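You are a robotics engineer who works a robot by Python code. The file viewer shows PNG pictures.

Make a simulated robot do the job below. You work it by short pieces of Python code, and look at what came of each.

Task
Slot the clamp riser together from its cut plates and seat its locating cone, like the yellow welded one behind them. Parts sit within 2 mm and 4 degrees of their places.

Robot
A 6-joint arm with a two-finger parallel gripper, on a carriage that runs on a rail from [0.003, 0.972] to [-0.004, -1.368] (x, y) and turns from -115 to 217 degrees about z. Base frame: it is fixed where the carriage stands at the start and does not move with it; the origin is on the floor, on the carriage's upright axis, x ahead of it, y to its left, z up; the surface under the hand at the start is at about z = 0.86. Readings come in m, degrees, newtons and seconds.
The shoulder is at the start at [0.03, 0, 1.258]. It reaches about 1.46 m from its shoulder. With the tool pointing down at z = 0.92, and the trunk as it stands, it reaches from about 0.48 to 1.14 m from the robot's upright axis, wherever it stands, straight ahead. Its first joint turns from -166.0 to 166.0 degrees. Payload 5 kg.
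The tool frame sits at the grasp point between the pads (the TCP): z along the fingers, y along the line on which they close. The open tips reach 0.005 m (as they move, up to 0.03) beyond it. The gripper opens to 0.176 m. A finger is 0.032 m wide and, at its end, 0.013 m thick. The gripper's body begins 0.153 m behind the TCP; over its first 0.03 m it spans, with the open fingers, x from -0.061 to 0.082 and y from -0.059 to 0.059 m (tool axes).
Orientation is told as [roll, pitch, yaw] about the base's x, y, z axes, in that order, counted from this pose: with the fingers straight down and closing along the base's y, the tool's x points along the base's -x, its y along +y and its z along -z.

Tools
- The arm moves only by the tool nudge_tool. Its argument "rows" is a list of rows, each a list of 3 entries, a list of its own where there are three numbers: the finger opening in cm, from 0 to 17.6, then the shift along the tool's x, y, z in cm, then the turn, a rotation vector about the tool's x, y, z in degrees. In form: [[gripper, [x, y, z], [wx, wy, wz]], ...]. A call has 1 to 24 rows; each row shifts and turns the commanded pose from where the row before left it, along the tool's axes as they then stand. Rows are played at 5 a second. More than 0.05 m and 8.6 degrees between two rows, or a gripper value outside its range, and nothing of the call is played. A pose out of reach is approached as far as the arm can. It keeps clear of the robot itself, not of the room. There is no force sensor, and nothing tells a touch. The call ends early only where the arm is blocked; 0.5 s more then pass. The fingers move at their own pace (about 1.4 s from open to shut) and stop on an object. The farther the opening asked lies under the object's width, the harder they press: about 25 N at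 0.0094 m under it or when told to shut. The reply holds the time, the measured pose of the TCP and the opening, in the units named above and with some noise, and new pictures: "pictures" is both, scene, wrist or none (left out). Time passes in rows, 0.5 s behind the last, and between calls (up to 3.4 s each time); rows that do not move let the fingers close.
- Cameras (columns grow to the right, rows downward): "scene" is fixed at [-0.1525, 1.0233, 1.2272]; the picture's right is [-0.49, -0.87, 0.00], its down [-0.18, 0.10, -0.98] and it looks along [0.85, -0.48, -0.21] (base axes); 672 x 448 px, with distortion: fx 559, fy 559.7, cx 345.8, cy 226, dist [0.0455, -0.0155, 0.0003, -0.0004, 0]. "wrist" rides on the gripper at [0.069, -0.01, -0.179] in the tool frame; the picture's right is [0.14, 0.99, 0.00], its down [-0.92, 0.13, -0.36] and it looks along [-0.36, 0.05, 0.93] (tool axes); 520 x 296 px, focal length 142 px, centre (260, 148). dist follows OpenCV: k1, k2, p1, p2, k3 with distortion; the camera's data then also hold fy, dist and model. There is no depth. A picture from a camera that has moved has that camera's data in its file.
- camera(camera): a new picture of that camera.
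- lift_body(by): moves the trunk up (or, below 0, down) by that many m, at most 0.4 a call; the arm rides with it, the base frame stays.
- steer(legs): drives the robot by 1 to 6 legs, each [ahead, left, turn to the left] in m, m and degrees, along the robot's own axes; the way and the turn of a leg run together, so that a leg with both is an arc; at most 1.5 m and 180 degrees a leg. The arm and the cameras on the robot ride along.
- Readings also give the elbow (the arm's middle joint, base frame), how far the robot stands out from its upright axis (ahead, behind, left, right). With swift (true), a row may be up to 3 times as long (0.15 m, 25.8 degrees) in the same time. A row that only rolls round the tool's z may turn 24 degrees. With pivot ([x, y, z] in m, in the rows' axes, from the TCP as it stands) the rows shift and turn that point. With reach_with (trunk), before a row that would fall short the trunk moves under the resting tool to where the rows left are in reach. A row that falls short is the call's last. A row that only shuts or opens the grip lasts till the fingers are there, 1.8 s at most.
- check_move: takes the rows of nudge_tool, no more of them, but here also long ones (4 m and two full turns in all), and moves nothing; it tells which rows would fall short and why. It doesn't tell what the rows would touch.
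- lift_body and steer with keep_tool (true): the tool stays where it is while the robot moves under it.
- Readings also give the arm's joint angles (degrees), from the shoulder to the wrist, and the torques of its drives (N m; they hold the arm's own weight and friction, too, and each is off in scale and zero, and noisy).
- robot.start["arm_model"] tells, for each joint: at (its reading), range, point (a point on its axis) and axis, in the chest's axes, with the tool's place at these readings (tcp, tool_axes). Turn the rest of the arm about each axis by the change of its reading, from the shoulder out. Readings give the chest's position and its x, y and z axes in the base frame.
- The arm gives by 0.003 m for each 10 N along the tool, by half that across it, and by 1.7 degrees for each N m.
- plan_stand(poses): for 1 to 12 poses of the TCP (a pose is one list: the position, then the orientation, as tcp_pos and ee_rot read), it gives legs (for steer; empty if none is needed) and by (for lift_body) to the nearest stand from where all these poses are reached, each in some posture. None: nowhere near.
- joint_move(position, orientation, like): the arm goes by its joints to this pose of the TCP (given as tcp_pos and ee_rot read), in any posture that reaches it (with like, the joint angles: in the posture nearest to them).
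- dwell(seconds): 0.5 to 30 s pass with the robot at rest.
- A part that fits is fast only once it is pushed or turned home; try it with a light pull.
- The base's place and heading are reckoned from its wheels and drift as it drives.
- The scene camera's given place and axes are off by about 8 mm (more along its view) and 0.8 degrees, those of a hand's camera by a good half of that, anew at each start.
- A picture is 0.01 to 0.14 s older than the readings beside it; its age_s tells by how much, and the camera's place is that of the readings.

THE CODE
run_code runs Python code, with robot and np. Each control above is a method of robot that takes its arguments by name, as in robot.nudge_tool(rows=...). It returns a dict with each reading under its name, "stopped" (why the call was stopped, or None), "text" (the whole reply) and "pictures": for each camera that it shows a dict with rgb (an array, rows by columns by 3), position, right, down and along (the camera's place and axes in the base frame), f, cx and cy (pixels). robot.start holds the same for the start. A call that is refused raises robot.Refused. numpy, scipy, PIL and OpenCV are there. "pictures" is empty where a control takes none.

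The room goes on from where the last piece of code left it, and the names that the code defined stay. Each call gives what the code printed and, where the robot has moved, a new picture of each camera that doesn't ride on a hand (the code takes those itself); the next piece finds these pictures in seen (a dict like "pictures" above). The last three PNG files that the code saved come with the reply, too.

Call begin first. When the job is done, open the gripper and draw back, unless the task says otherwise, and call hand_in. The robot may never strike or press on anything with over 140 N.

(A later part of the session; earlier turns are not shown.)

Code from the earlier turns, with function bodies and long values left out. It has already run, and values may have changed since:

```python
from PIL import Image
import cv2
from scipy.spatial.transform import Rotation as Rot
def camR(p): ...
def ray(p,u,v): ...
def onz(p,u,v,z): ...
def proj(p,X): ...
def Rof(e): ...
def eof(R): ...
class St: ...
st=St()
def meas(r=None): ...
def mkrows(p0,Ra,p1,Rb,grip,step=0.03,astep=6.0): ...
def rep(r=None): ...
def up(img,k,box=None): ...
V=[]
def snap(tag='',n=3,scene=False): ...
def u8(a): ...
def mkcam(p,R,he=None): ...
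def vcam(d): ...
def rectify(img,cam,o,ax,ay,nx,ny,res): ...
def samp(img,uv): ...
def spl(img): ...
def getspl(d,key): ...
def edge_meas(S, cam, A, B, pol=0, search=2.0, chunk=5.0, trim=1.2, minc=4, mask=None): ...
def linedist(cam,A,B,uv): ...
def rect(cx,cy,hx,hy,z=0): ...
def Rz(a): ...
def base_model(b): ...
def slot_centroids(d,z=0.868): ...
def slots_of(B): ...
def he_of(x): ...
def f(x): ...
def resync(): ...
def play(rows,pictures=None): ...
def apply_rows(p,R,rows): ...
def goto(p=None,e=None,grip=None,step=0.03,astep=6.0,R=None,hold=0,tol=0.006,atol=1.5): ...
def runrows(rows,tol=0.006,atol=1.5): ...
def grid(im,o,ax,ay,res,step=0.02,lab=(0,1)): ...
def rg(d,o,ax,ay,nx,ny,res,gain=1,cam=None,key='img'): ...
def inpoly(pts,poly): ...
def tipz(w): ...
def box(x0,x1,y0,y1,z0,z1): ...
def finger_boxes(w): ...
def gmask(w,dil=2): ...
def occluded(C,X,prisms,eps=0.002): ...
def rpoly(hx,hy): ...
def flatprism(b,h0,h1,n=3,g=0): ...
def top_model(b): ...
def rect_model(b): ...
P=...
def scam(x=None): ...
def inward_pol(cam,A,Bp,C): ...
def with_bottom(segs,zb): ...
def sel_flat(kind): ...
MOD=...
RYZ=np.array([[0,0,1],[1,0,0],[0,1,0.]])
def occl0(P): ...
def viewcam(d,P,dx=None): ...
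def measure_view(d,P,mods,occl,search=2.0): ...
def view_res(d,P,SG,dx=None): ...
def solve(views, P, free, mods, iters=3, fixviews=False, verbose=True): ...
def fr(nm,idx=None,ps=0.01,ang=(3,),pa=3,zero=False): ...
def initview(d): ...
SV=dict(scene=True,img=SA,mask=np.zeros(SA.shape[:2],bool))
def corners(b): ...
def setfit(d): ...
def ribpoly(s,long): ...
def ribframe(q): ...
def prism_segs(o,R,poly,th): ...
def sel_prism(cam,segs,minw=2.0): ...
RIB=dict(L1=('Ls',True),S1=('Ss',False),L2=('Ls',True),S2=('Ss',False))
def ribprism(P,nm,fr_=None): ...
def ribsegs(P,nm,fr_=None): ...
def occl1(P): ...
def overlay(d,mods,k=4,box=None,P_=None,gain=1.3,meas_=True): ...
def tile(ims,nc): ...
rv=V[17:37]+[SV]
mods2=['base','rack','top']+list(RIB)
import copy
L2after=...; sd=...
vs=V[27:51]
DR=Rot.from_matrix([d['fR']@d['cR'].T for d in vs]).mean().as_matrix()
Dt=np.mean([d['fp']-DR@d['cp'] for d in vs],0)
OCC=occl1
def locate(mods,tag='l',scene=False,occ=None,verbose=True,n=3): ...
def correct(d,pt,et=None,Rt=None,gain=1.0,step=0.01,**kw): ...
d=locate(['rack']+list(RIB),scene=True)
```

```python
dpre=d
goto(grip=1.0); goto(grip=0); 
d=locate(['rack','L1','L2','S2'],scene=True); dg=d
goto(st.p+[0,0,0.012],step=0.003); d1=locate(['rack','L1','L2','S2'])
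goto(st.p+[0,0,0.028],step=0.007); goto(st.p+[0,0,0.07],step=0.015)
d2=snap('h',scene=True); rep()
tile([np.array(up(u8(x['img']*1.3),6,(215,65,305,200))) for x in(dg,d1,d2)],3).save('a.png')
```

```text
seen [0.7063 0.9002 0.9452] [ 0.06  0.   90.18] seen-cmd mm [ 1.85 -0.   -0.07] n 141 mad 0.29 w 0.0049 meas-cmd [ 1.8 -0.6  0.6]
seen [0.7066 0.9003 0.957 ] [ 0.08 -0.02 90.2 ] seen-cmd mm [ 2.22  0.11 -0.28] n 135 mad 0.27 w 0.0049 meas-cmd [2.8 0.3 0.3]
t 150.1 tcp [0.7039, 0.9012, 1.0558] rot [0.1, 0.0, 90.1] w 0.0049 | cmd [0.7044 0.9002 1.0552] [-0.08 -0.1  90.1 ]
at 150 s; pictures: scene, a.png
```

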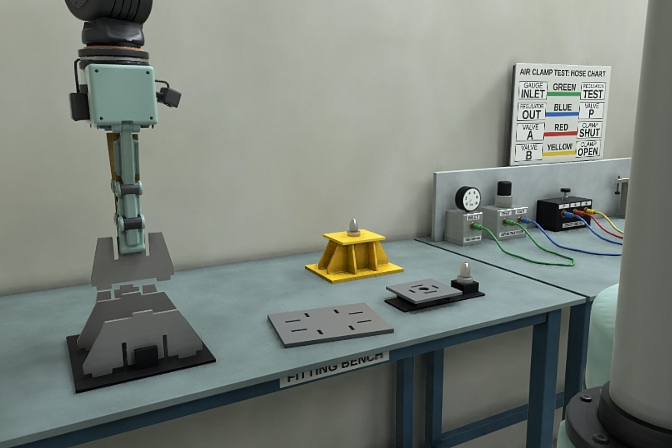

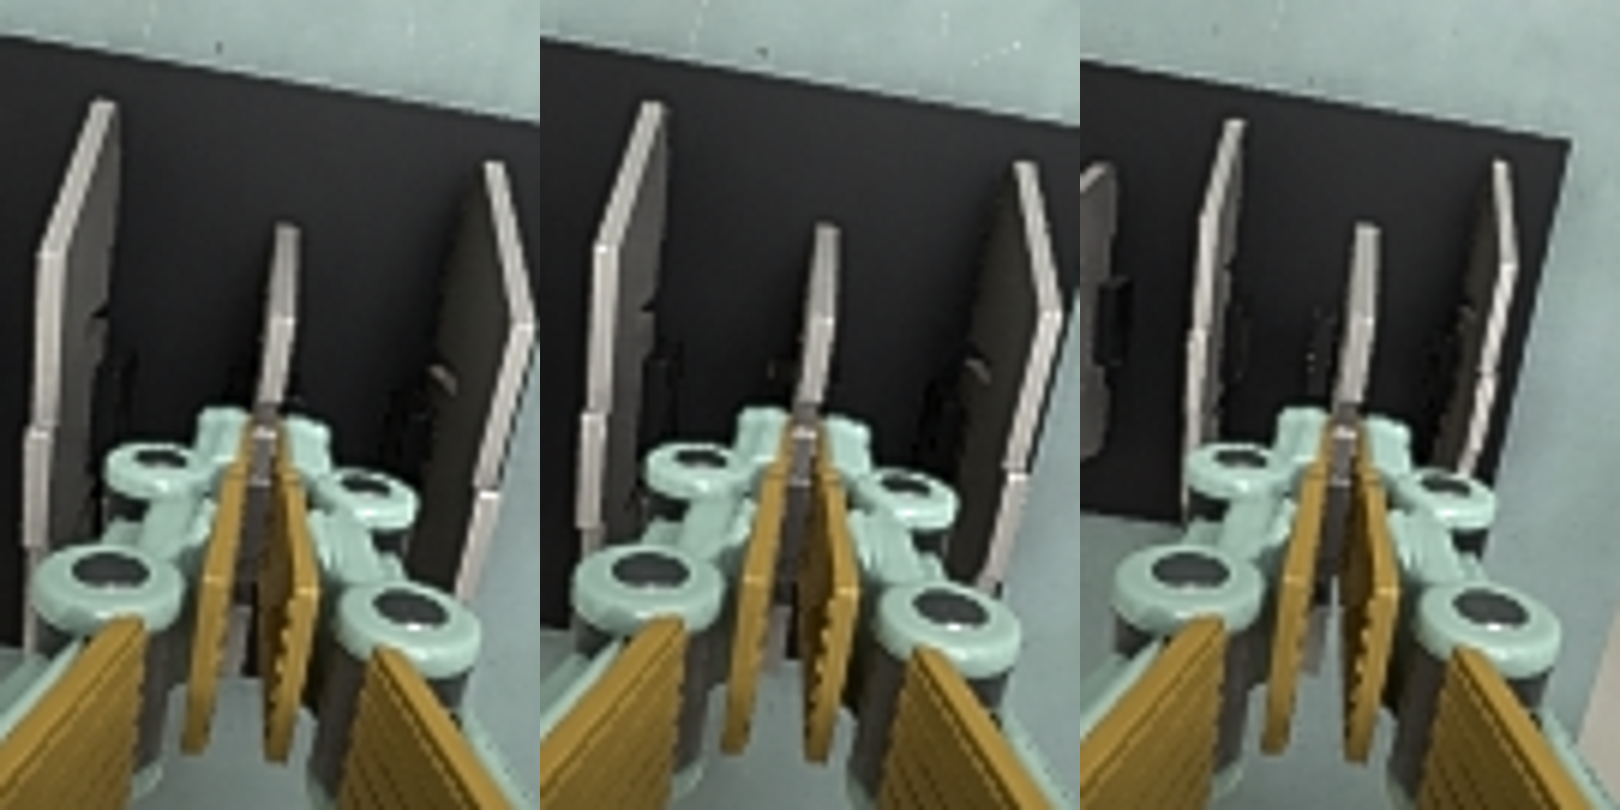

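```python
RT=np.array([[1,0,0],[0,0,1],[0,-1,0.]])  # rib axes in the tool frame: length=x, up=-z, normal=+y
assert np.linalg.det(RT)>0
def ihframe(q): return np.array(q[:3]),Rot.from_euler('zxy',q[3:6],degrees=True).as_matrix()@RT
st.held='S1'
MOD['ih']=((lambda P:ribsegs(P,st.held,ihframe(P['ih']))),sel_prism)
P['ih']=np.array([0.0,0,0.0722,0,0,0])
_viewcam=viewcam
def viewcam(d,P,dx=None):
    if 'fixedcam' in d: return d['fixedcam']
    return _viewcam(d,P,dx)
def tocam(cam,p,R):
    c=dict(cam); c['position']=R.T@(cam['position']-p)
    for k in('right','down','along'): c[k]=R.T@cam[k]
    return c
def heldocc(d):
    o,R=ihframe(P['ih']); pr=ribprism(P,st.held,(d['fp']+d['fR']@o,d['fR']@R)); pr['h0']-=0.002; pr['h1']+=0.002; pr['n']=9
    return {'held':[pr]}
def fingermask(cam,w,shape,dil=1):
    m=np.zeros(shape[:2],np.uint8)
    for b in finger_boxes(w): cv2.fillConvexPoly(m,cv2.convexHull(np.round(proj(cam,b)).astype(np.int32)),1)
    return cv2.dilate(m,np.ones((2*dil+1,2*dil+1),np.uint8))>0
def wview(d):
    cam=mkcam(np.zeros(3),np.eye(3)); return dict(img=d['img'],fixedcam=cam,scene=True,mask=fingermask(cam,d['w'],d['img'].shape,0))
def sview(d):
    cam=tocam(scam(),d['fp'],d['fR']); return dict(img=d['simg'],fixedcam=cam,scene=True,mask=fingermask(cam,d['w'],d['simg'].shape))
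def fit_ih(views,idx=range(6),ps=(0.002,0.0005,0.002,0.3,0.5,1.0),searches=(1.8,1.2)):
    free=[('ih',i,1e-5 if i<3 else 0.01,ps[i],P['ih'][i]) for i in idx]
    for sr in searches:
        for v in views: measure_view(v,P,['ih'],{'self':[ribprism(P,st.held,ihframe(P['ih']))]},sr)
        sd=solve(views,P,free,['ih'],iters=2,verbose=False)
    k=np.array([1000]*3+[1]*3)
    print('ih',(P['ih']*k).round(2),'sd',(np.array([sd.get(('ih',i),0) for i in range(6)])*k).round(2),[len(v['M'].get('ih',[])) for v in views])
RACKED=['L1','L2','S2']; PLACED=[]
def OCC(P):
    o=occl1(P); o['allribs']=[ribprism(P,nm) for nm in RACKED+PLACED]; return o
FLAT=['base','rack','top','hold','ybase']
goto([0.68,0.72,1.04],[0,0,67]); goto([0.66,0.64,1.01],[0,0,67])
ha=locate(FLAT,scene=True,occ=heldocc)
goto([0.66,0.62,1.0],[0,0,20]); hb=locate(FLAT,scene=True,occ=heldocc)
goto([0.66,0.60,0.99],[0,0,-27]); hc=locate(FLAT,scene=True,occ=heldocc)
wv=[wview(x) for x in(d1,d2)]; sv=[sview(x) for x in(ha,hb,hc)]
fit_ih(wv); P['ih']=np.array([0.0,0,0.0722,0,0,0]); fit_ih(sv); P['ih']=np.array([0.0,0,0.0722,0,0,0]); fit_ih(wv+sv)
tile([overlay(v,['ih'],7) for v in wv[:1]+sv],4).save('a.png')
```

```text
seen [0.6607 0.6403 1.0098] [-0.03 -0.19 66.9 ] seen-cmd mm [ 0.7   0.32 -0.2 ] n 106 mad 0.32 w 0.0049 meas-cmd [-0.2 -0.7  0.1]
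seen [0.6604 0.6207 0.9996] [ 0.11  0.02 20.04] seen-cmd mm [ 0.44  0.66 -0.37] n 140 mad 0.21 w 0.0049 meas-cmd [ 2.   0.6 -0.5]
seen [0.6595 0.6004 0.9903] [ -0.06   0.04 -26.89] seen-cmd mm [-0.55  0.37  0.34] n 125 mad 0.23 w 0.0049 meas-cmd [-1.2 -0.2 -0.1]
ih [ 0.54 -0.04 71.75 -0.09 -0.01 -0.19] sd [1.09 0.27 1.79 0.14 0.23 0.82] [13, 13]
ih [ 0.19  0.17 72.25  0.2  -0.38  0.27] sd [0.09 0.12 0.09 0.1  0.2  0.12] [40, 36, 20]
ih [ 0.17  0.17 72.27  0.04 -0.23  0.18] sd [0.09 0.11 0.09 0.08 0.12 0.11] [15, 15, 39, 36, 20]
at 158 s; pictures: scene
```

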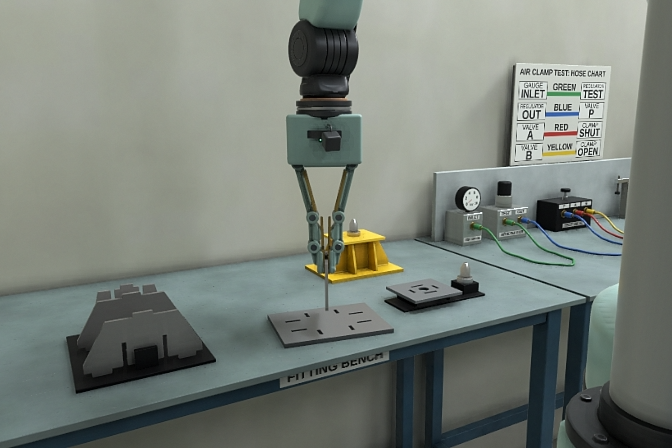

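```python
P['ih']=np.array([0.00015,0.00005,0.07225,0,-0.05,0.1])
def seat(local,yaw_add=0,dz=0):
    b=P['base']; o=b[:3]+Rz(b[3])@np.array([local[0],local[1],0])+[0,0,dz]
    Rr=Rof([0,0,b[3]+yaw_add])@RT
    io,iR=ihframe(P['ih']); Rt=Rr@iR.T
    return o-Rt@io,Rt
def riberr(d,local,yaw_add=0):
    # errors (mm) of the two tab ends, along/across the rib and height over the base top
    b=P['base']; o=b[:3]+Rz(b[3])@np.array([local[0],local[1],0]); Rr=Rof([0,0,b[3]+yaw_add])@RT
    io,iR=ihframe(P['ih']); s=P[RIB[st.held][0]]; out=[]
    for sg in(1,-1):
        X=d['fp']+d['fR']@(io+iR@np.array([sg*s[4],-s[6],0])); e=Rr.T@(X-o)-[sg*s[4],0,0]; out.append(e[[0,2,1]]*1000)
    return np.array(out)
LOC=(0,-0.028); YA=0
pt,Rt=seat(LOC,YA,0.025); goto(pt,R=Rt,step=0.015)
BM=['base','top','hold','rack','ybase']
d=locate(BM,occ=heldocc); print(riberr(d,LOC,YA).round(2))
pt,Rt=seat(LOC,YA,0.010); correct(d,pt,Rt=Rt,step=0.005)
d=locate(BM,occ=heldocc,scene=True); print(riberr(d,LOC,YA).round(2))
tile([overlay(d,['base'],7),np.array(up(u8(d['simg']),6,(260,230,410,360)))],2).save('b.png')
```

```text
seen [0.6657 0.5643 0.965 ] [ -0.07  -0.05 -10.39] seen-cmd mm [-0.21  0.59  0.31] n 156 mad 0.24 w 0.0049 meas-cmd [-0.8 -0.2  0. ]
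[[ 0.38  0.66 18.5 ]
 [ 0.38  0.37 18.43]]
seen [0.6659 0.5639 0.9499] [-0.07 -0.02 -9.9 ] seen-cmd mm [-0.21  0.75  0.55] n 172 mad 0.24 w 0.0049 meas-cmd [-0.7  0.2  0.9]
[[ 0.14 -0.08  3.46]
 [ 0.14  0.35  3.34]]
at 162 s; pictures: scene, b.png
```

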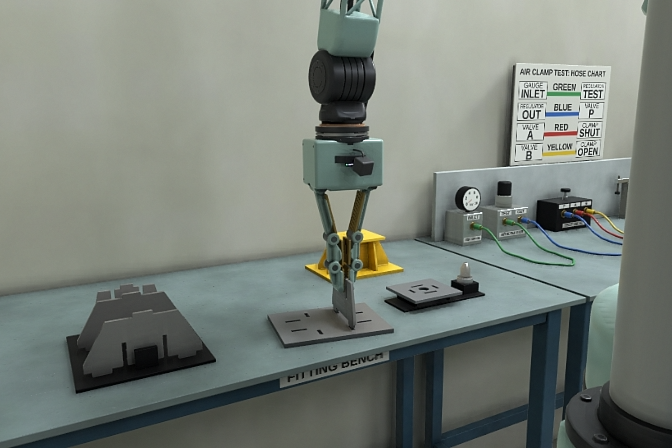

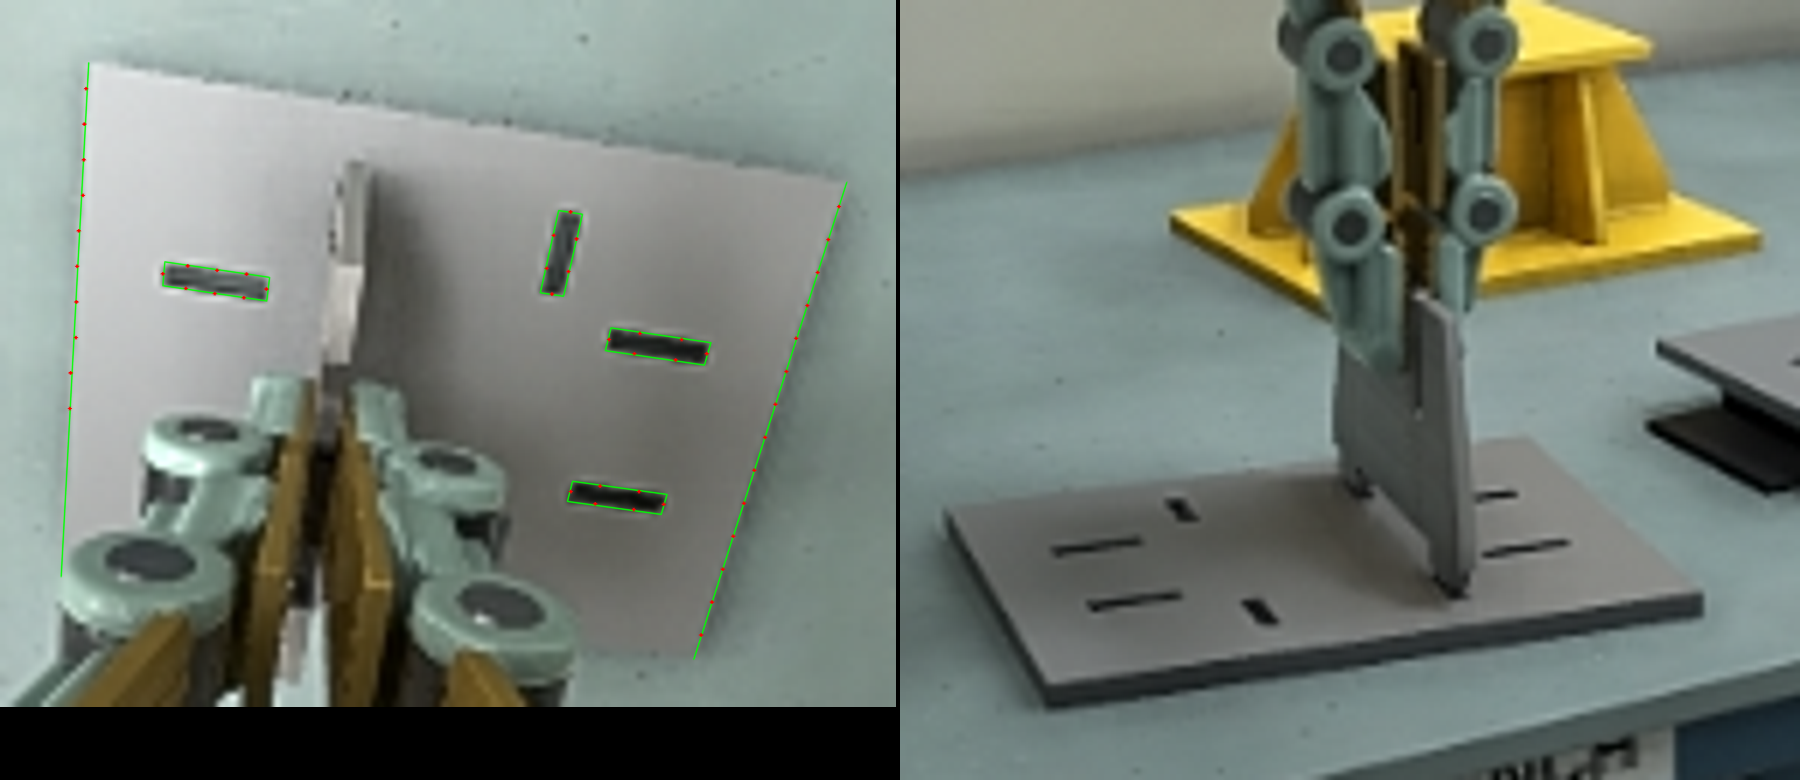

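```python
def shift(v,step=0.002,**kw): return goto(st.p+np.array(v)/1000,step=step,**kw)
def ribstep(dz,gain=0.7,scene=False):
    global d
    e=riberr(d,LOC,YA).mean(0); Rr=Rof([0,0,P['base'][3]+YA])@RT
    v=-gain*(Rr[:,0]*e[0]+Rr[:,2]*e[1]); shift(v+[0,0,dz])
    d=locate(BM,occ=heldocc,scene=scene); print(riberr(d,LOC,YA).round(2).tolist(),d['tq'])
ribstep(-2.3)
ribstep(-3.5,scene=True)
tile([overlay(d,['base'],7),np.array(up(u8(d['simg']),6,(260,230,410,360)))],2).save('b.png')
```

```text
seen [0.6659 0.5639 0.9476] [-0.07 -0.02 -9.9 ] seen-cmd mm [-0.25  0.91  0.53] n 165 mad 0.26 w 0.0049 meas-cmd [-0.1  0.3  0.5]
[[0.1, -0.04, 1.14], [0.11, 0.39, 1.02]] [ -5.59 -73.99   6.18  -7.29  -0.79   0.19  -0.45]
seen [0.6659 0.5639 0.9436] [-0.07 -0.04 -9.91] seen-cmd mm [-0.3   0.99 -0.  ] n 166 mad 0.29 w 0.0049 meas-cmd [-0.5  1.   1.1]
[[0.07, -0.07, -2.91], [0.07, 0.35, -3.0]] [ -5.63 -74.04   5.38  -7.57  -0.65   0.15  -0.6 ]
at 164 s; pictures: scene, b.png
```

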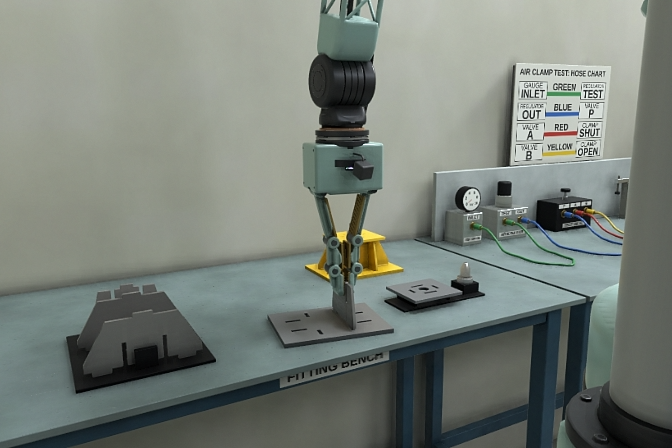

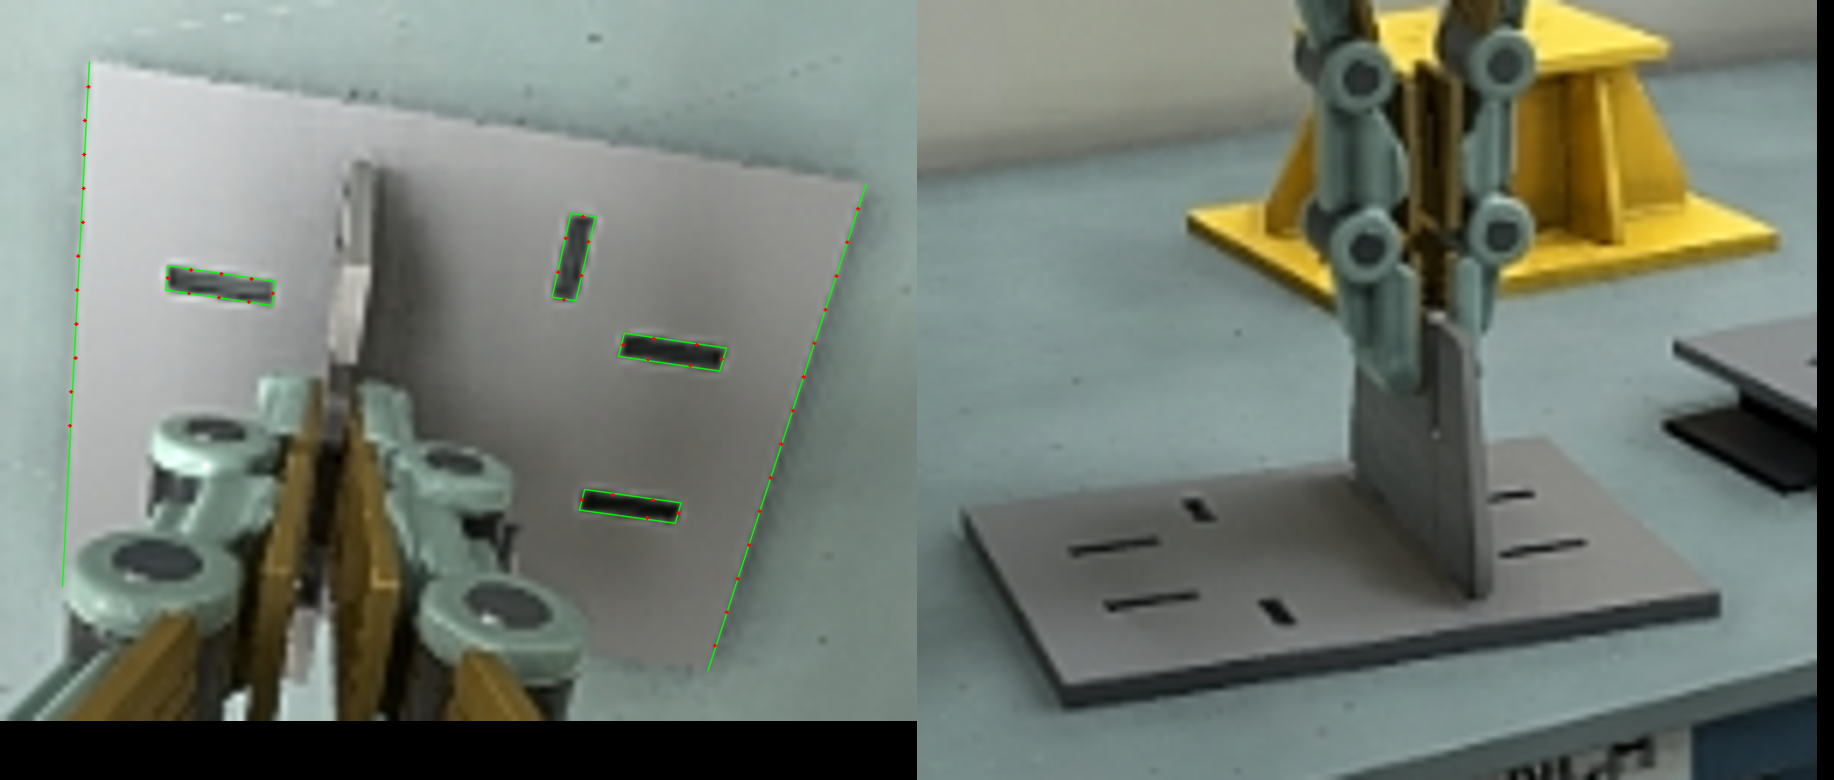

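```python
ribstep(-3.0,gain=0)
ribstep(-1.2,gain=0)
ribstep(-1.0,gain=0,scene=True)
tile([overlay(d,['base'],7),np.array(up(u8(d['simg']),6,(260,230,410,360)))],2).save('b.png')
```

```text
seen [0.666  0.5638 0.9413] [-0.07  0.01 -9.91] seen-cmd mm [-0.25  0.99  0.72] n 177 mad 0.28 w 0.0049 meas-cmd [1.1 0.9 0.6]
[[0.09, -0.08, -5.14], [0.09, 0.34, -5.31]] [ -5.14 -74.74   5.85  -6.77  -0.92   0.29  -0.53]
seen [0.666  0.5638 0.9401] [-0.06 -0.05 -9.9 ] seen-cmd mm [-0.25  0.95  0.75] n 175 mad 0.25 w 0.0049 meas-cmd [-0.   0.   0.7]
[[-0.01, -0.1, -6.37], [-0.01, 0.33, -6.44]] [ -5.77 -73.7    5.96  -6.98  -0.78   0.27  -0.49]
seen [0.666  0.5638 0.9401] [-0.07 -0.06 -9.9 ] seen-cmd mm [-0.24  0.96  1.74] n 174 mad 0.25 w 0.0049 meas-cmd [-0.   0.   1.7]
[[-0.02, -0.1, -6.38], [-0.02, 0.33, -6.44]] [ -5.04 -72.35   5.56  -6.42  -0.75   0.09  -0.55]
at 167 s; pictures: scene, b.png
```

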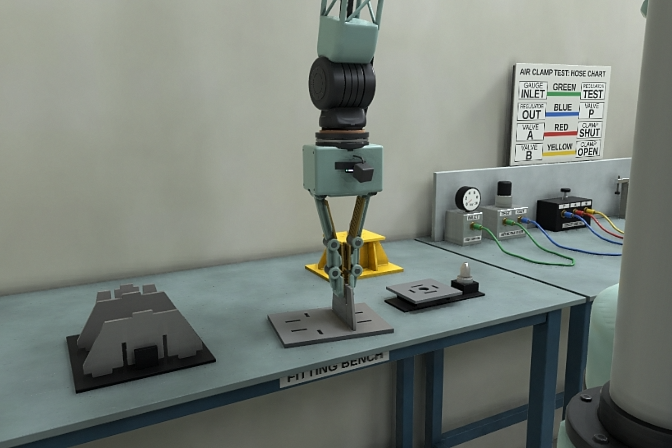

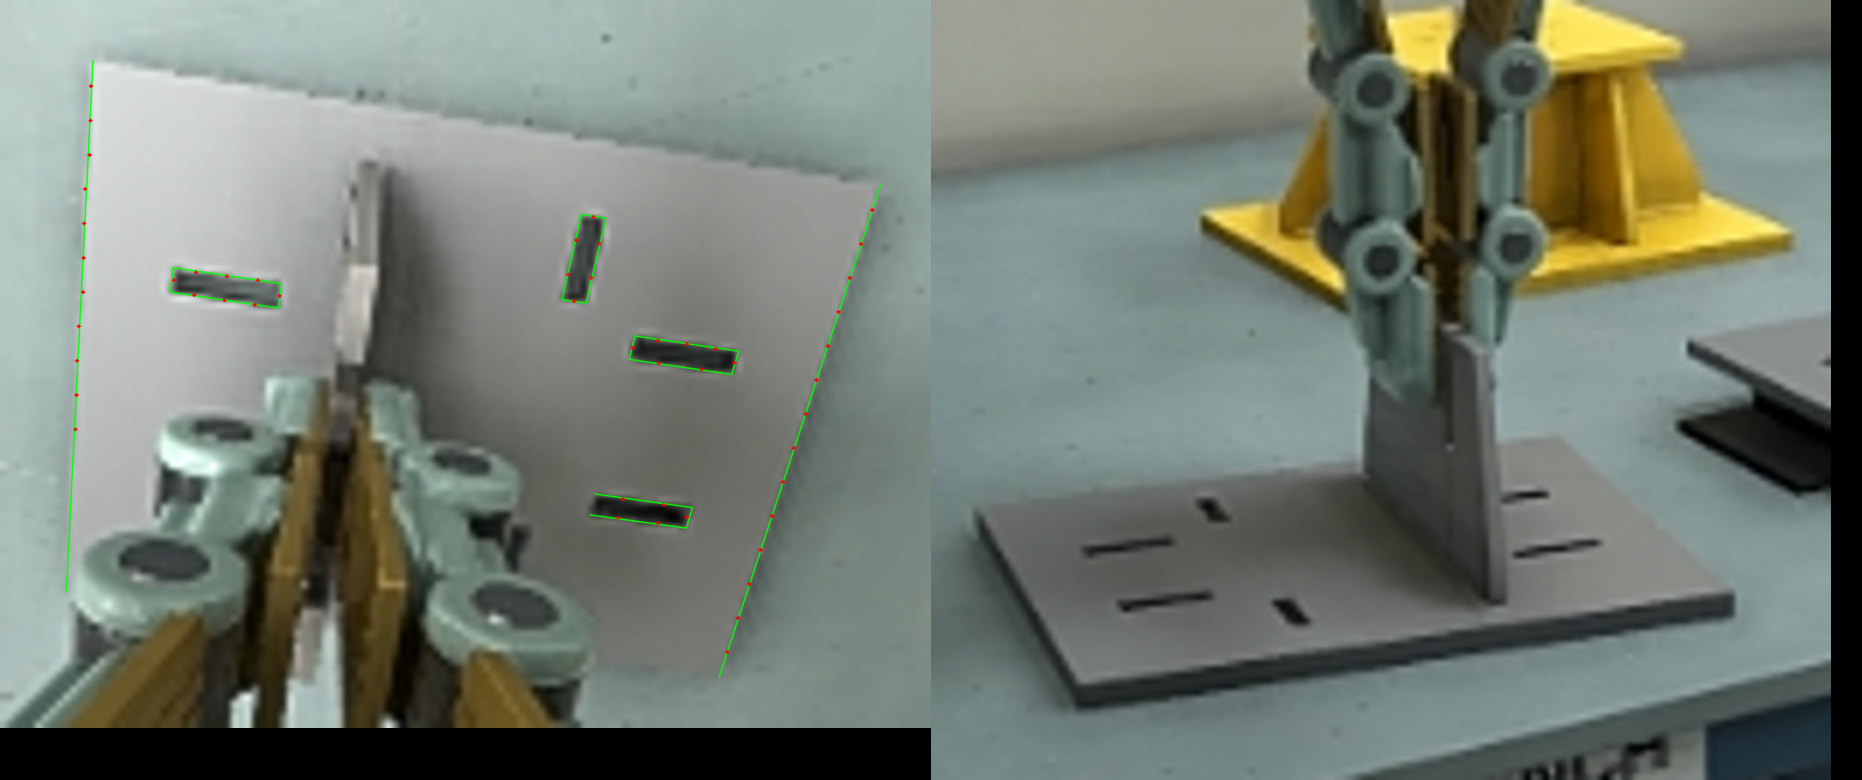

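```python
shift([0,0,0.7]); goto(grip=0.9); goto(grip=2.2)
d=locate(BM,occ=heldocc)
shift([0,0,45],step=0.009)
# placed-rib pose in the ribframe convention (length along local y of yaw)
def placedq(local,yaw_add):
    b=P['base']; o=b[:3]+Rz(b[3])@np.array([local[0],local[1],0]); return np.array([o[0],o[1],o[2]+0.0004,b[3]+yaw_add-90,0,0])
P['S1']=placedq(LOC,YA); PLACED.append('S1')
goto([0.70,0.58,1.0],step=0.02)
da=locate(BM,scene=True)
def fit_placed(ds,names,mods=None,also=()):
    mods=(mods or BM)+list(names)
    vs=list(ds)+[dict(scene=True,img=x['simg'],mask=fingermask(tocam(scam(),x['fp'],x['fR']),x['w'],x['simg'].shape)) for x in ds if 'simg' in x]
    for sr in(1.8,1.2):
        oc=OCC(P)
        for v in vs: measure_view(v,P,mods,oc,sr)
        sd=solve(vs,P,[f for n_ in names for f in fr(n_,idx=(0,1,2,3,4),ang=(3,4,5),ps=0.001,pa=1.5)]+list(also),mods,iters=2,verbose=False)
    for x in ds: setfit(x)
    b=P['base']
    for n_ in names:
        o,R=ribframe(P[n_]); f=lambda X:(Rz(b[3]).T@(o+R@np.array(X)-b[:3])*1000).round(2)
        print(n_,'foot',f([0,0,0]),'top',f([0,0.07,0]),'yaw',round(P[n_][3]-b[3],2),'lean',round(P[n_][4],2))
    return vs
vs=fit_placed([da],['S1'])
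tile([overlay(v,['base','S1'],6) for v in vs],2).save('b.png')
```

```text
seen [0.6658 0.5635 0.939 ] [-0.08 -0.01 -9.89] seen-cmd mm [-0.47  0.61 -0.04] n 167 mad 0.29 w 0.022 meas-cmd [ 0.2 -0.4  1.2]
seen [0.7002 0.5809 1.0006] [-0.07  0.02 -9.9 ] seen-cmd mm [0.18 0.93 0.59] n 184 mad 0.23 w 0.022 meas-cmd [-0.4  0.8  0.9]
S1 foot [ -0.63 -27.71   0.68] top [ -0.63 -27.84  70.68] yaw -89.96 lean 0.1
at 172 s; pictures: scene, b.png
```

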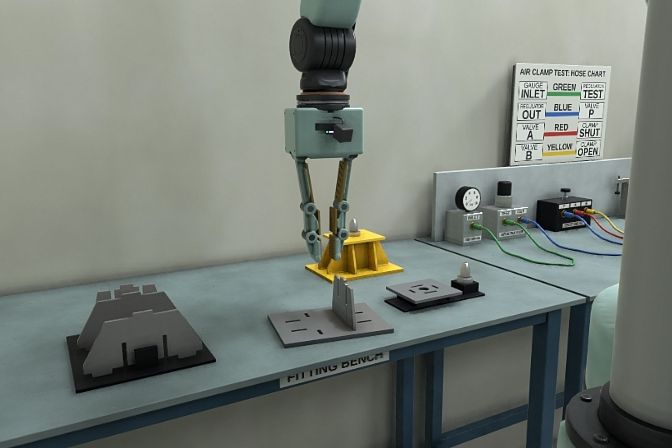

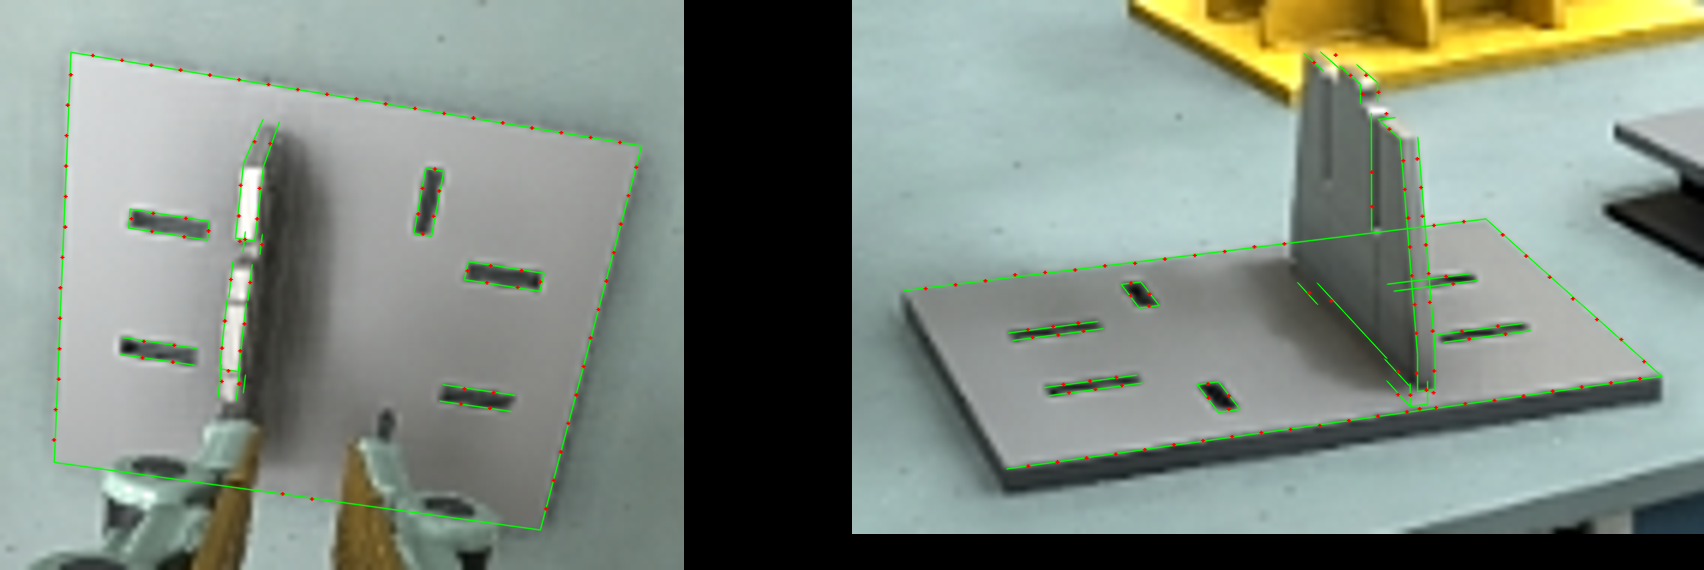

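```python
def OCC(P):
    o=occl1(P); o['allribs']=[ribprism(P,nm) for nm in RACKED+PLACED]
    o['base']=[flatprism(P['base'],-0.007,0,n=3)]
    return o
def approach_rib(nm):
    global d
    q=P[nm]; x,y=q[0],q[1]; yaw=89.83
    goto([st.p[0],st.p[1],1.03],step=0.02)
    goto([x,y,1.03],[0,0,yaw],grip=2.4)
    goto([x,y,0.985],step=0.012)
    d=locate(['rack','base']+RACKED)
    correct(d,[x,y,0.960],[0,0,yaw],step=0.008)
    d=locate(['rack']+RACKED)
    correct(d,[x,y,0.945],Rt=d['fR'],step=0.005)
    d=locate(['rack']+RACKED,scene=True)
    tile([overlay(d,['rack']+RACKED,5),np.array(up(u8(d['simg']),5,(60,240,230,400)))],2).save('pick.png')
approach_rib('S2')
```

```text
seen [0.8067 0.9007 0.9853] [-0.03 -0.07 89.95] seen-cmd mm [0.75 0.79 0.31] n 141 mad 0.32 w 0.0242 meas-cmd [ 0.1  0.6 -0. ]
seen [0.8055 0.8993 0.9607] [-0.02 -0.18 89.91] seen-cmd mm [0.28 0.25 1.  ] n 144 mad 0.35 w 0.0242 meas-cmd [ 0.8 -0.9  2. ]
seen [0.8056 0.8998 0.9451] [-0.03 -0.19 89.9 ] seen-cmd mm [-0.02  0.16  1.09] n 147 mad 0.33 w 0.0242 meas-cmd [-1.  -0.7  1.2]
at 182 s; pictures: scene, pick.png
```

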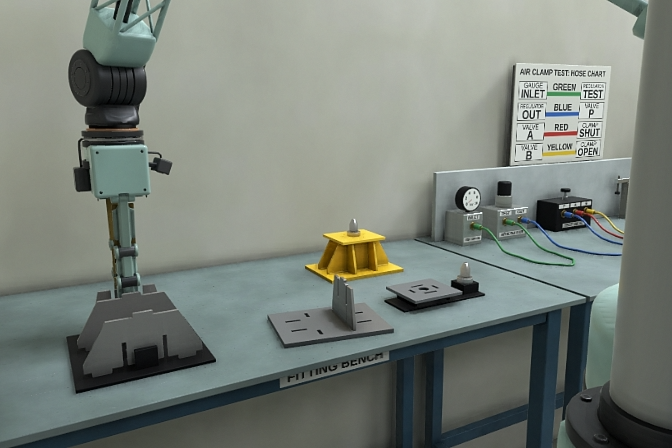

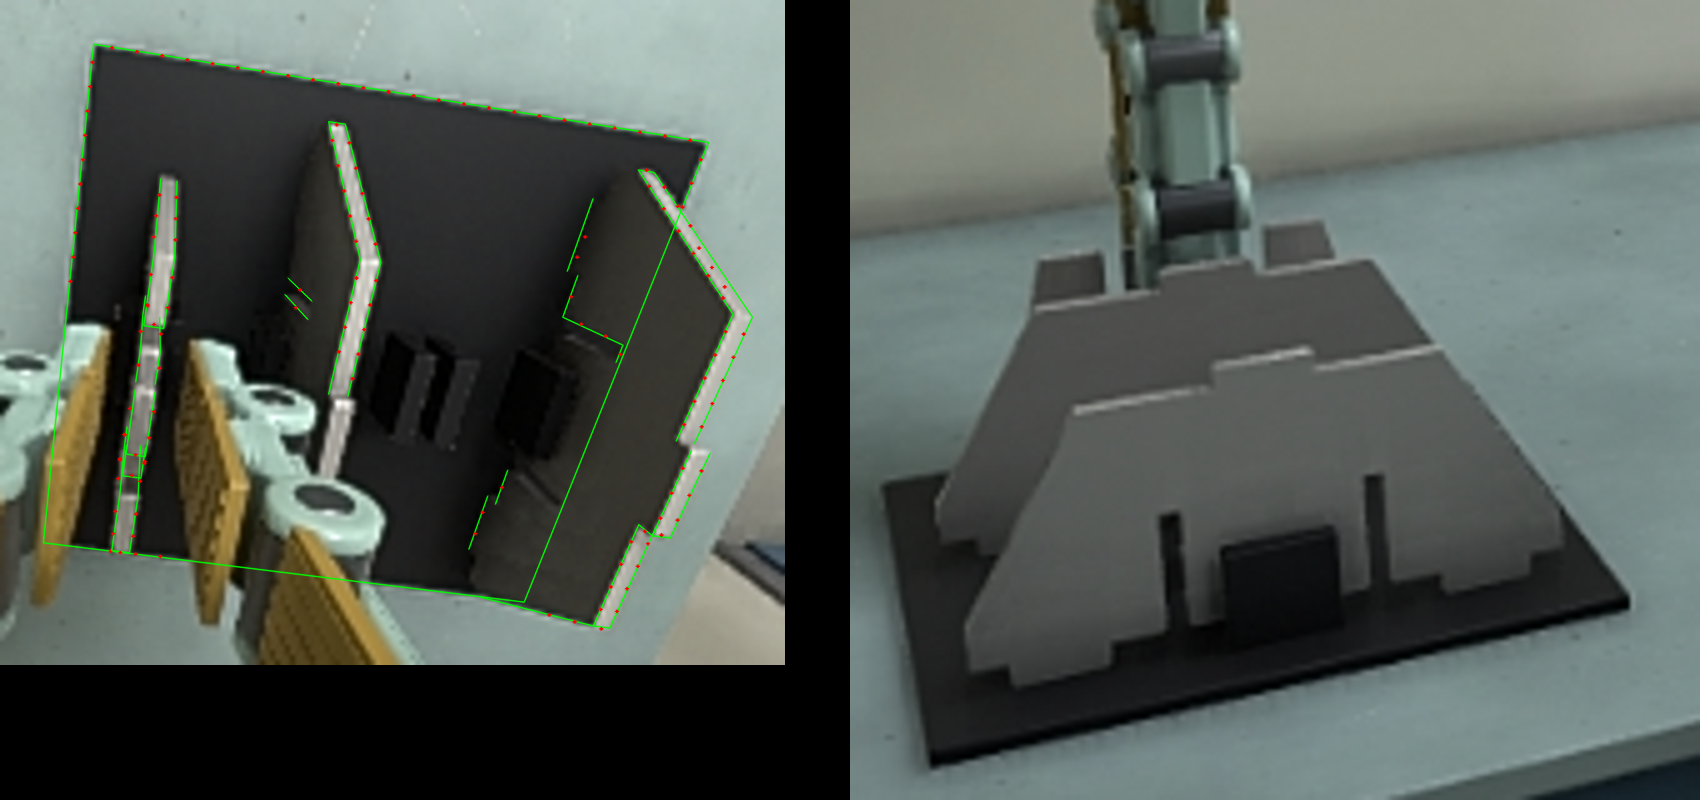

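```python
def take_rib(nm):
    global d,dg,d1,d2
    goto(grip=1.0); goto(grip=0); RACKED.remove(nm); st.held=nm
    dg=locate(['rack']+RACKED)
    o,R=ribframe(P[nm]); io=dg['fR'].T@(o-dg['fp']); print('expected in hand',io*1000)
    P['ih']=np.array([io[0],0,io[2],0,0,0])
    assert 0.003<dg['w']<0.007
    shift([0,0,12],step=0.003); d1=locate(['rack']+RACKED,occ=heldocc)
    shift([0,0,28],step=0.007); shift([0,0,75],step=0.015); d2=snap('h')
take_rib('S2')
goto([0.66,0.76,1.05],[0,0,70]); goto([0.64,0.70,1.02],[0,0,70])
ha=locate(FLAT,scene=True,occ=heldocc)
goto([0.64,0.68,1.02],[0,0,20]); hb=locate(FLAT,scene=True,occ=heldocc)
goto([0.65,0.66,1.01],[0,0,-23]); hc=locate(FLAT,scene=True,occ=heldocc)
wv=[wview(x) for x in(d1,d2)]; sv=[sview(x) for x in(ha,hb,hc)]
ih0=P['ih'].copy()
fit_ih(wv); P['ih']=ih0.copy(); fit_ih(sv); P['ih']=ih0.copy(); fit_ih(wv+sv)
tile([overlay(v,['ih'],6) for v in wv[:1]+sv],2).save('ih.png')
```

```text
seen [0.8056 0.8996 0.9451] [-0.05 -0.25 89.61] seen-cmd mm [-0.01  0.02  1.1 ] n 120 mad 0.32 w 0.005 meas-cmd [-1.  -0.7  1.1]
expected in hand [ 0.0883 -0.2271 72.1993]
seen [0.8053 0.8996 0.9567] [-0.04 -0.2  89.59] seen-cmd mm [-0.32 -0.01  0.75] n 119 mad 0.3 w 0.005 meas-cmd [-0.9 -0.8  1.9]
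seen [0.6393 0.7007 1.0211] [-0.07 -0.02 70.01] seen-cmd mm [-0.65  0.66  1.06] n 102 mad 0.6 w 0.005 meas-cmd [-1.2  0.2  1.3]
seen [0.6397 0.681  1.0206] [ 0.12 -0.19 19.97] seen-cmd mm [-0.31  1.    0.64] n 131 mad 0.23 w 0.005 meas-cmd [0.1 1.8 1.6]
seen [0.6502 0.6607 1.0112] [  0.2    0.18 -22.97] seen-cmd mm [0.15 0.68 1.24] n 115 mad 0.21 w 0.005 meas-cmd [ 0.4 -0.1  1.6]
ih [ 0.34 -0.19 71.84 -0.13  0.21 -0.29] sd [1.08 0.28 1.8  0.14 0.23 0.81] [13, 13]
ih [ 0.14 -0.11 72.19  0.34  0.06  0.21] sd [0.09 0.12 0.09 0.1  0.2  0.11] [42, 38, 20]
ih [ 0.1  -0.15 72.22  0.14  0.13  0.11] sd [0.08 0.11 0.09 0.08 0.12 0.11] [15, 15, 42, 38, 20]
at 197 s; pictures: scene, ih.png
```

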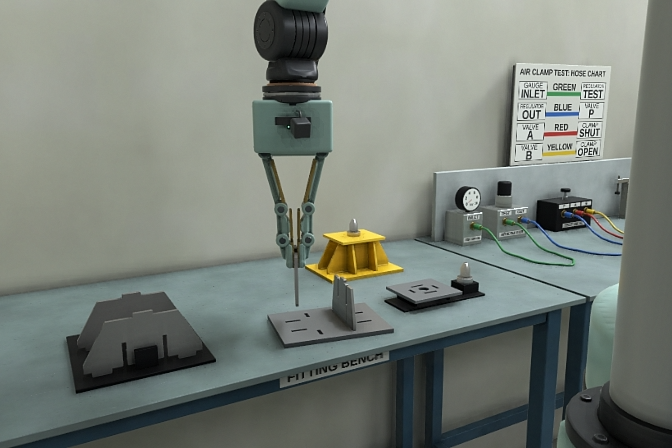

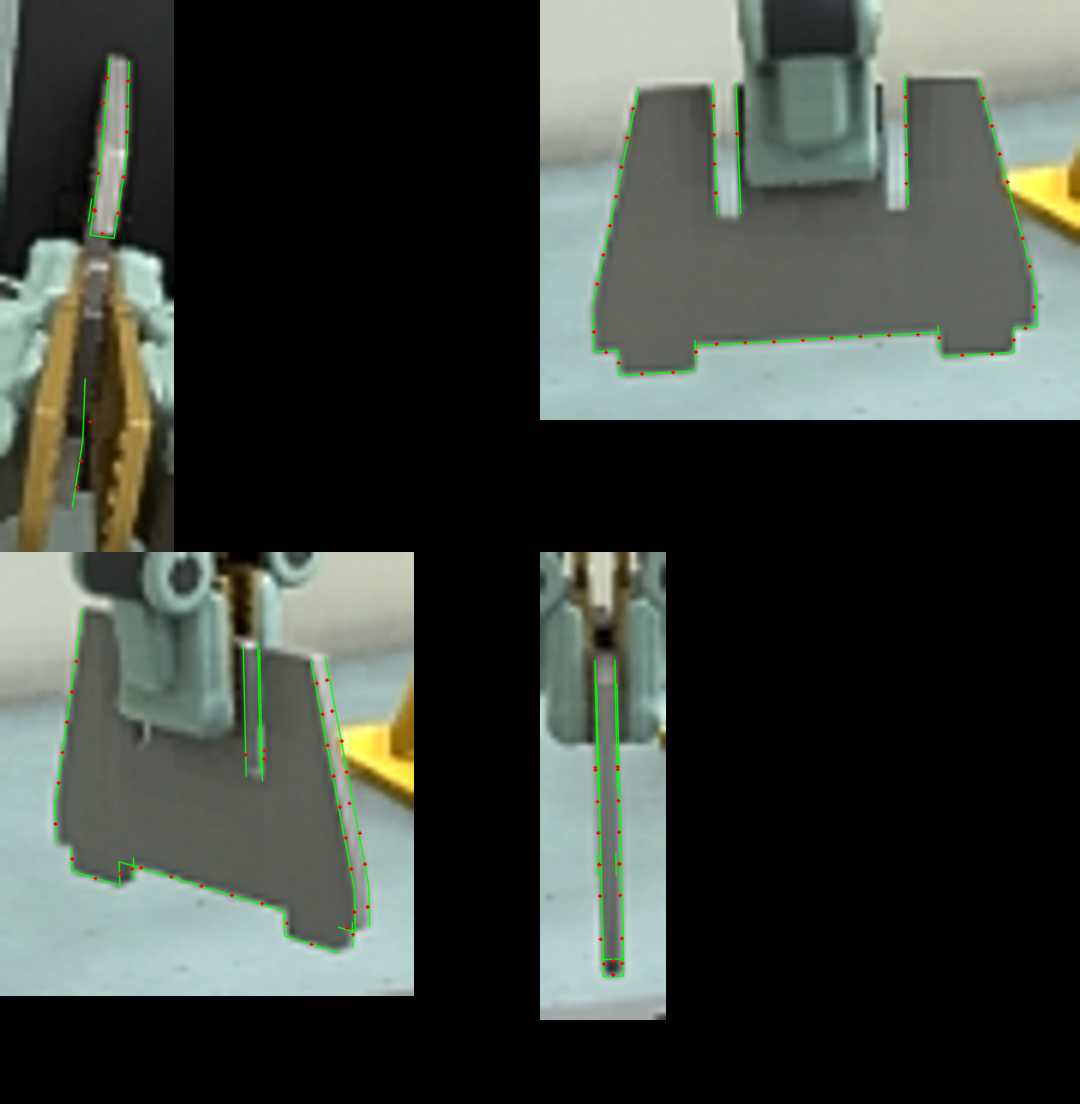

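```python
P['ih']=np.array([0.0001,-0.00008,0.0722,0.0,0.05,0.1])
LOC=(0,0.028); YA=0
pt,Rt=seat(LOC,YA,0.07); goto(pt,R=Rt,step=0.015)
pt,Rt=seat(LOC,YA,0.025); goto(pt,R=Rt,step=0.01)
d=locate(BM,occ=heldocc); print(riberr(d,LOC,YA).round(2).tolist())
pt,Rt=seat(LOC,YA,0.012); correct(d,pt,Rt=Rt,step=0.005,gain=1)
d=locate(BM,occ=heldocc); print(riberr(d,LOC,YA).round(2).tolist())
ribstep(-(riberr(d,LOC,YA)[:,2].mean()-1.5),scene=True)
def show(): tile([overlay(d,['base'],7),np.array(up(u8(d['simg']),6,(260,230,410,360)))],2).save('b.png')
show()
```

```text
seen [0.6753 0.6195 0.9662] [  0.1   -0.41 -10.49] seen-cmd mm [-0.43  0.72  1.52] n 170 mad 0.29 w 0.005 meas-cmd [-0.4 -0.8  2.1]
[[0.12, 0.92, 19.45], [0.12, 0.49, 19.91]]
seen [0.6762 0.6189 0.9514] [ 0.23  0.15 -9.97] seen-cmd mm [0.   0.79 1.25] n 180 mad 0.3 w 0.005 meas-cmd [-0.4  0.1  1.2]
[[-0.07, 0.23, 5.07], [-0.07, 0.56, 4.7]]
seen [0.6755 0.6194 0.9478] [ 0.24  0.11 -9.99] seen-cmd mm [-0.61  1.57  1.08] n 184 mad 0.26 w 0.005 meas-cmd [-0.5  1.   1.3]
[[0.68, 0.64, 1.49], [0.68, 0.94, 1.17]] [ -5.52 -75.54   5.58  -7.42  -0.69   0.1   -0.45]
at 203 s; pictures: scene, b.png
```

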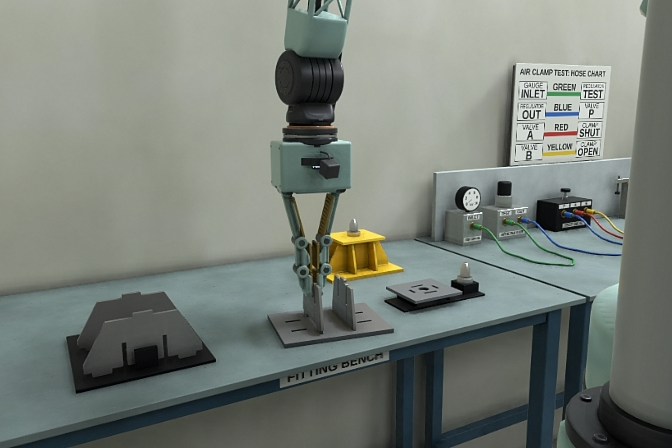

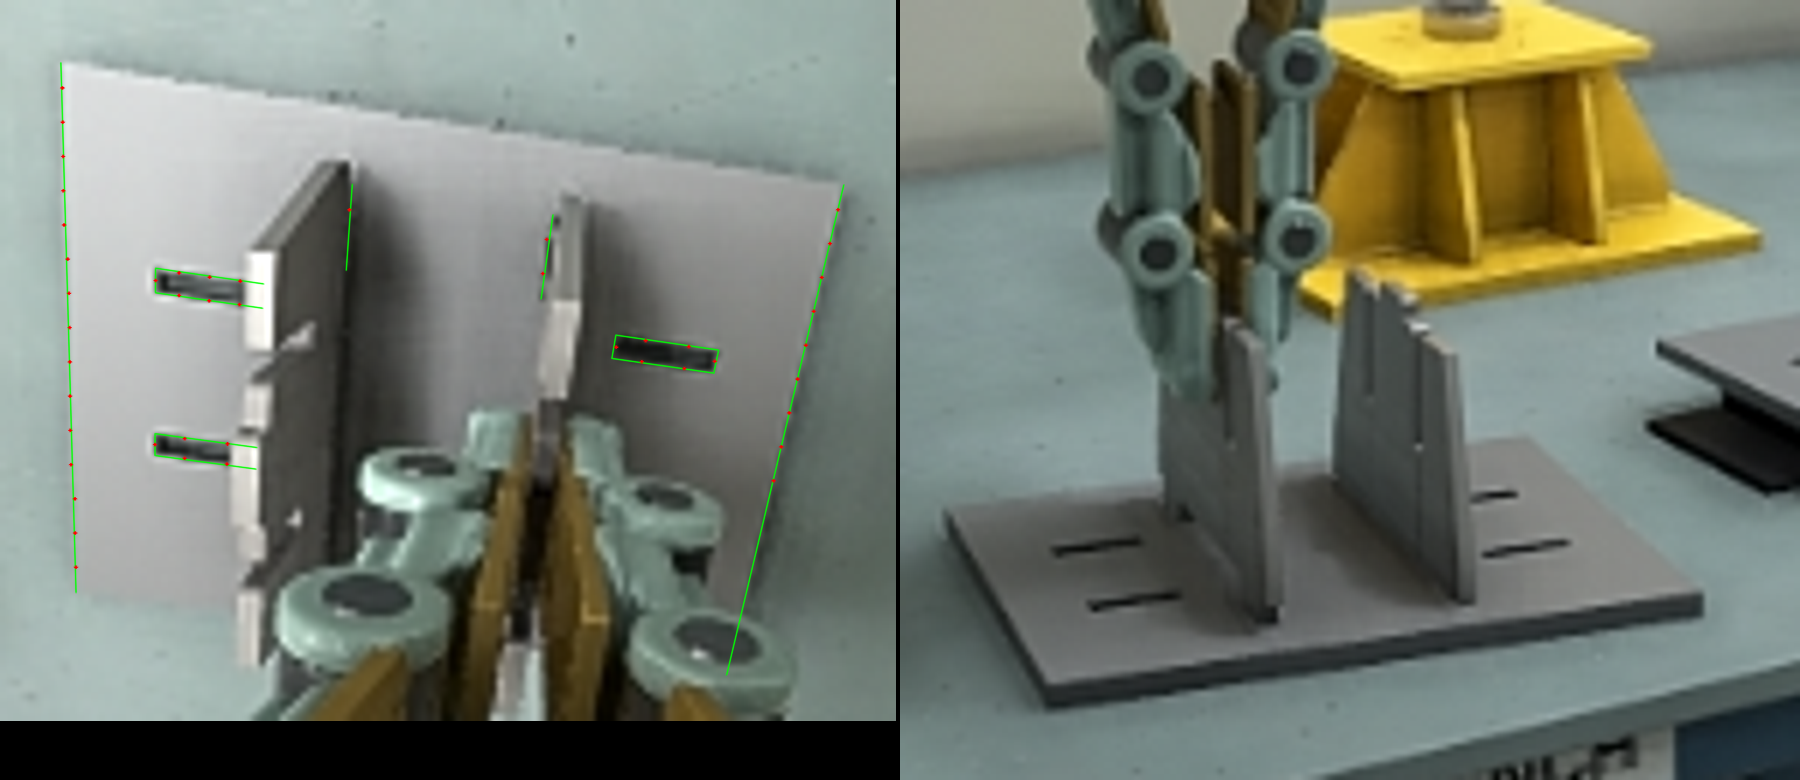

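```python
def align(tol=0.25,n=8,gain=0.7):
    for i in range(n):
        e=riberr(d,LOC,YA)
        if np.abs(e.mean(0)[:2]).max()<tol and np.abs(e[:,1]).max()<0.45: return True
        ribstep(0,gain=gain)
    return False
print(align())
```

```text
seen [0.6759 0.618  0.9479] [ 0.23  0.13 -9.98] seen-cmd mm [-0.59  0.8   1.16] n 181 mad 0.3 w 0.005 meas-cmd [-0.4  0.3  2.4]
[[0.08, -0.68, 1.59], [0.08, -0.37, 1.24]] [ -5.56 -75.99   5.33  -7.09  -0.64   0.25  -0.55]
seen [0.6759 0.618  0.9479] [ 0.24  0.14 -9.99] seen-cmd mm [-0.69  0.43  1.18] n 183 mad 0.3 w 0.005 meas-cmd [-0.5 -0.1  2.4]
[[0.06, -0.69, 1.6], [0.06, -0.38, 1.25]] [ -5.7  -75.25   5.2   -8.09  -0.78   0.16  -0.52]
seen [0.6765 0.619  0.948 ] [ 0.22  0.14 -9.97] seen-cmd mm [-0.15  1.06  1.25] n 182 mad 0.28 w 0.005 meas-cmd [-1.5  0.5  2.1]
[[-0.4, 0.38, 1.69], [-0.4, 0.7, 1.33]] [ -5.64 -75.36   5.69  -7.65  -0.72   0.29  -0.44]
seen [0.676  0.618  0.9481] [ 0.23  0.13 -9.97] seen-cmd mm [-0.3   0.43  1.33] n 183 mad 0.31 w 0.005 meas-cmd [0.5 0.8 2. ]
[[-0.1, -0.64, 1.75], [-0.1, -0.31, 1.42]] [ -6.09 -74.22   6.01  -7.44  -0.71   0.09  -0.5 ]
seen [0.676 0.618 0.948] [ 0.24  0.12 -9.97] seen-cmd mm [-0.32  0.09  1.32] n 183 mad 0.32 w 0.005 meas-cmd [0.5 0.5 2. ]
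[[-0.08, -0.64, 1.74], [-0.07, -0.32, 1.41]] [ -5.39 -75.22   5.59  -7.63  -0.83   0.27  -0.52]
seen [0.6767 0.619  0.9481] [ 0.23  0.14 -9.97] seen-cmd mm [0.35 0.71 1.41] n 182 mad 0.3 w 0.005 meas-cmd [1.1 0.4 2.2]
[[-0.55, 0.41, 1.84], [-0.55, 0.73, 1.49]] [ -5.99 -76.48   5.41  -8.42  -0.8    0.26  -0.53]
seen [0.6753 0.6185 0.9483] [ 0.24  0.14 -9.98] seen-cmd mm [-0.56  0.54  1.53] n 183 mad 0.32 w 0.005 meas-cmd [-1.1  1.3  2.4]
[[0.7, -0.3, 1.96], [0.7, 0.01, 1.6]] [ -5.41 -75.54   5.64  -7.21  -0.69  -0.06  -0.46]
seen [0.6753 0.6185 0.9483] [ 0.24  0.14 -9.98] seen-cmd mm [-1.06  0.54  1.54] n 182 mad 0.3 w 0.005 meas-cmd [-1.6  1.3  2.4]
[[0.69, -0.28, 1.97], [0.7, 0.03, 1.62]] [ -5.28 -74.47   5.28  -7.91  -0.72   0.15  -0.61]
False
at 210 s; pictures: scene
```

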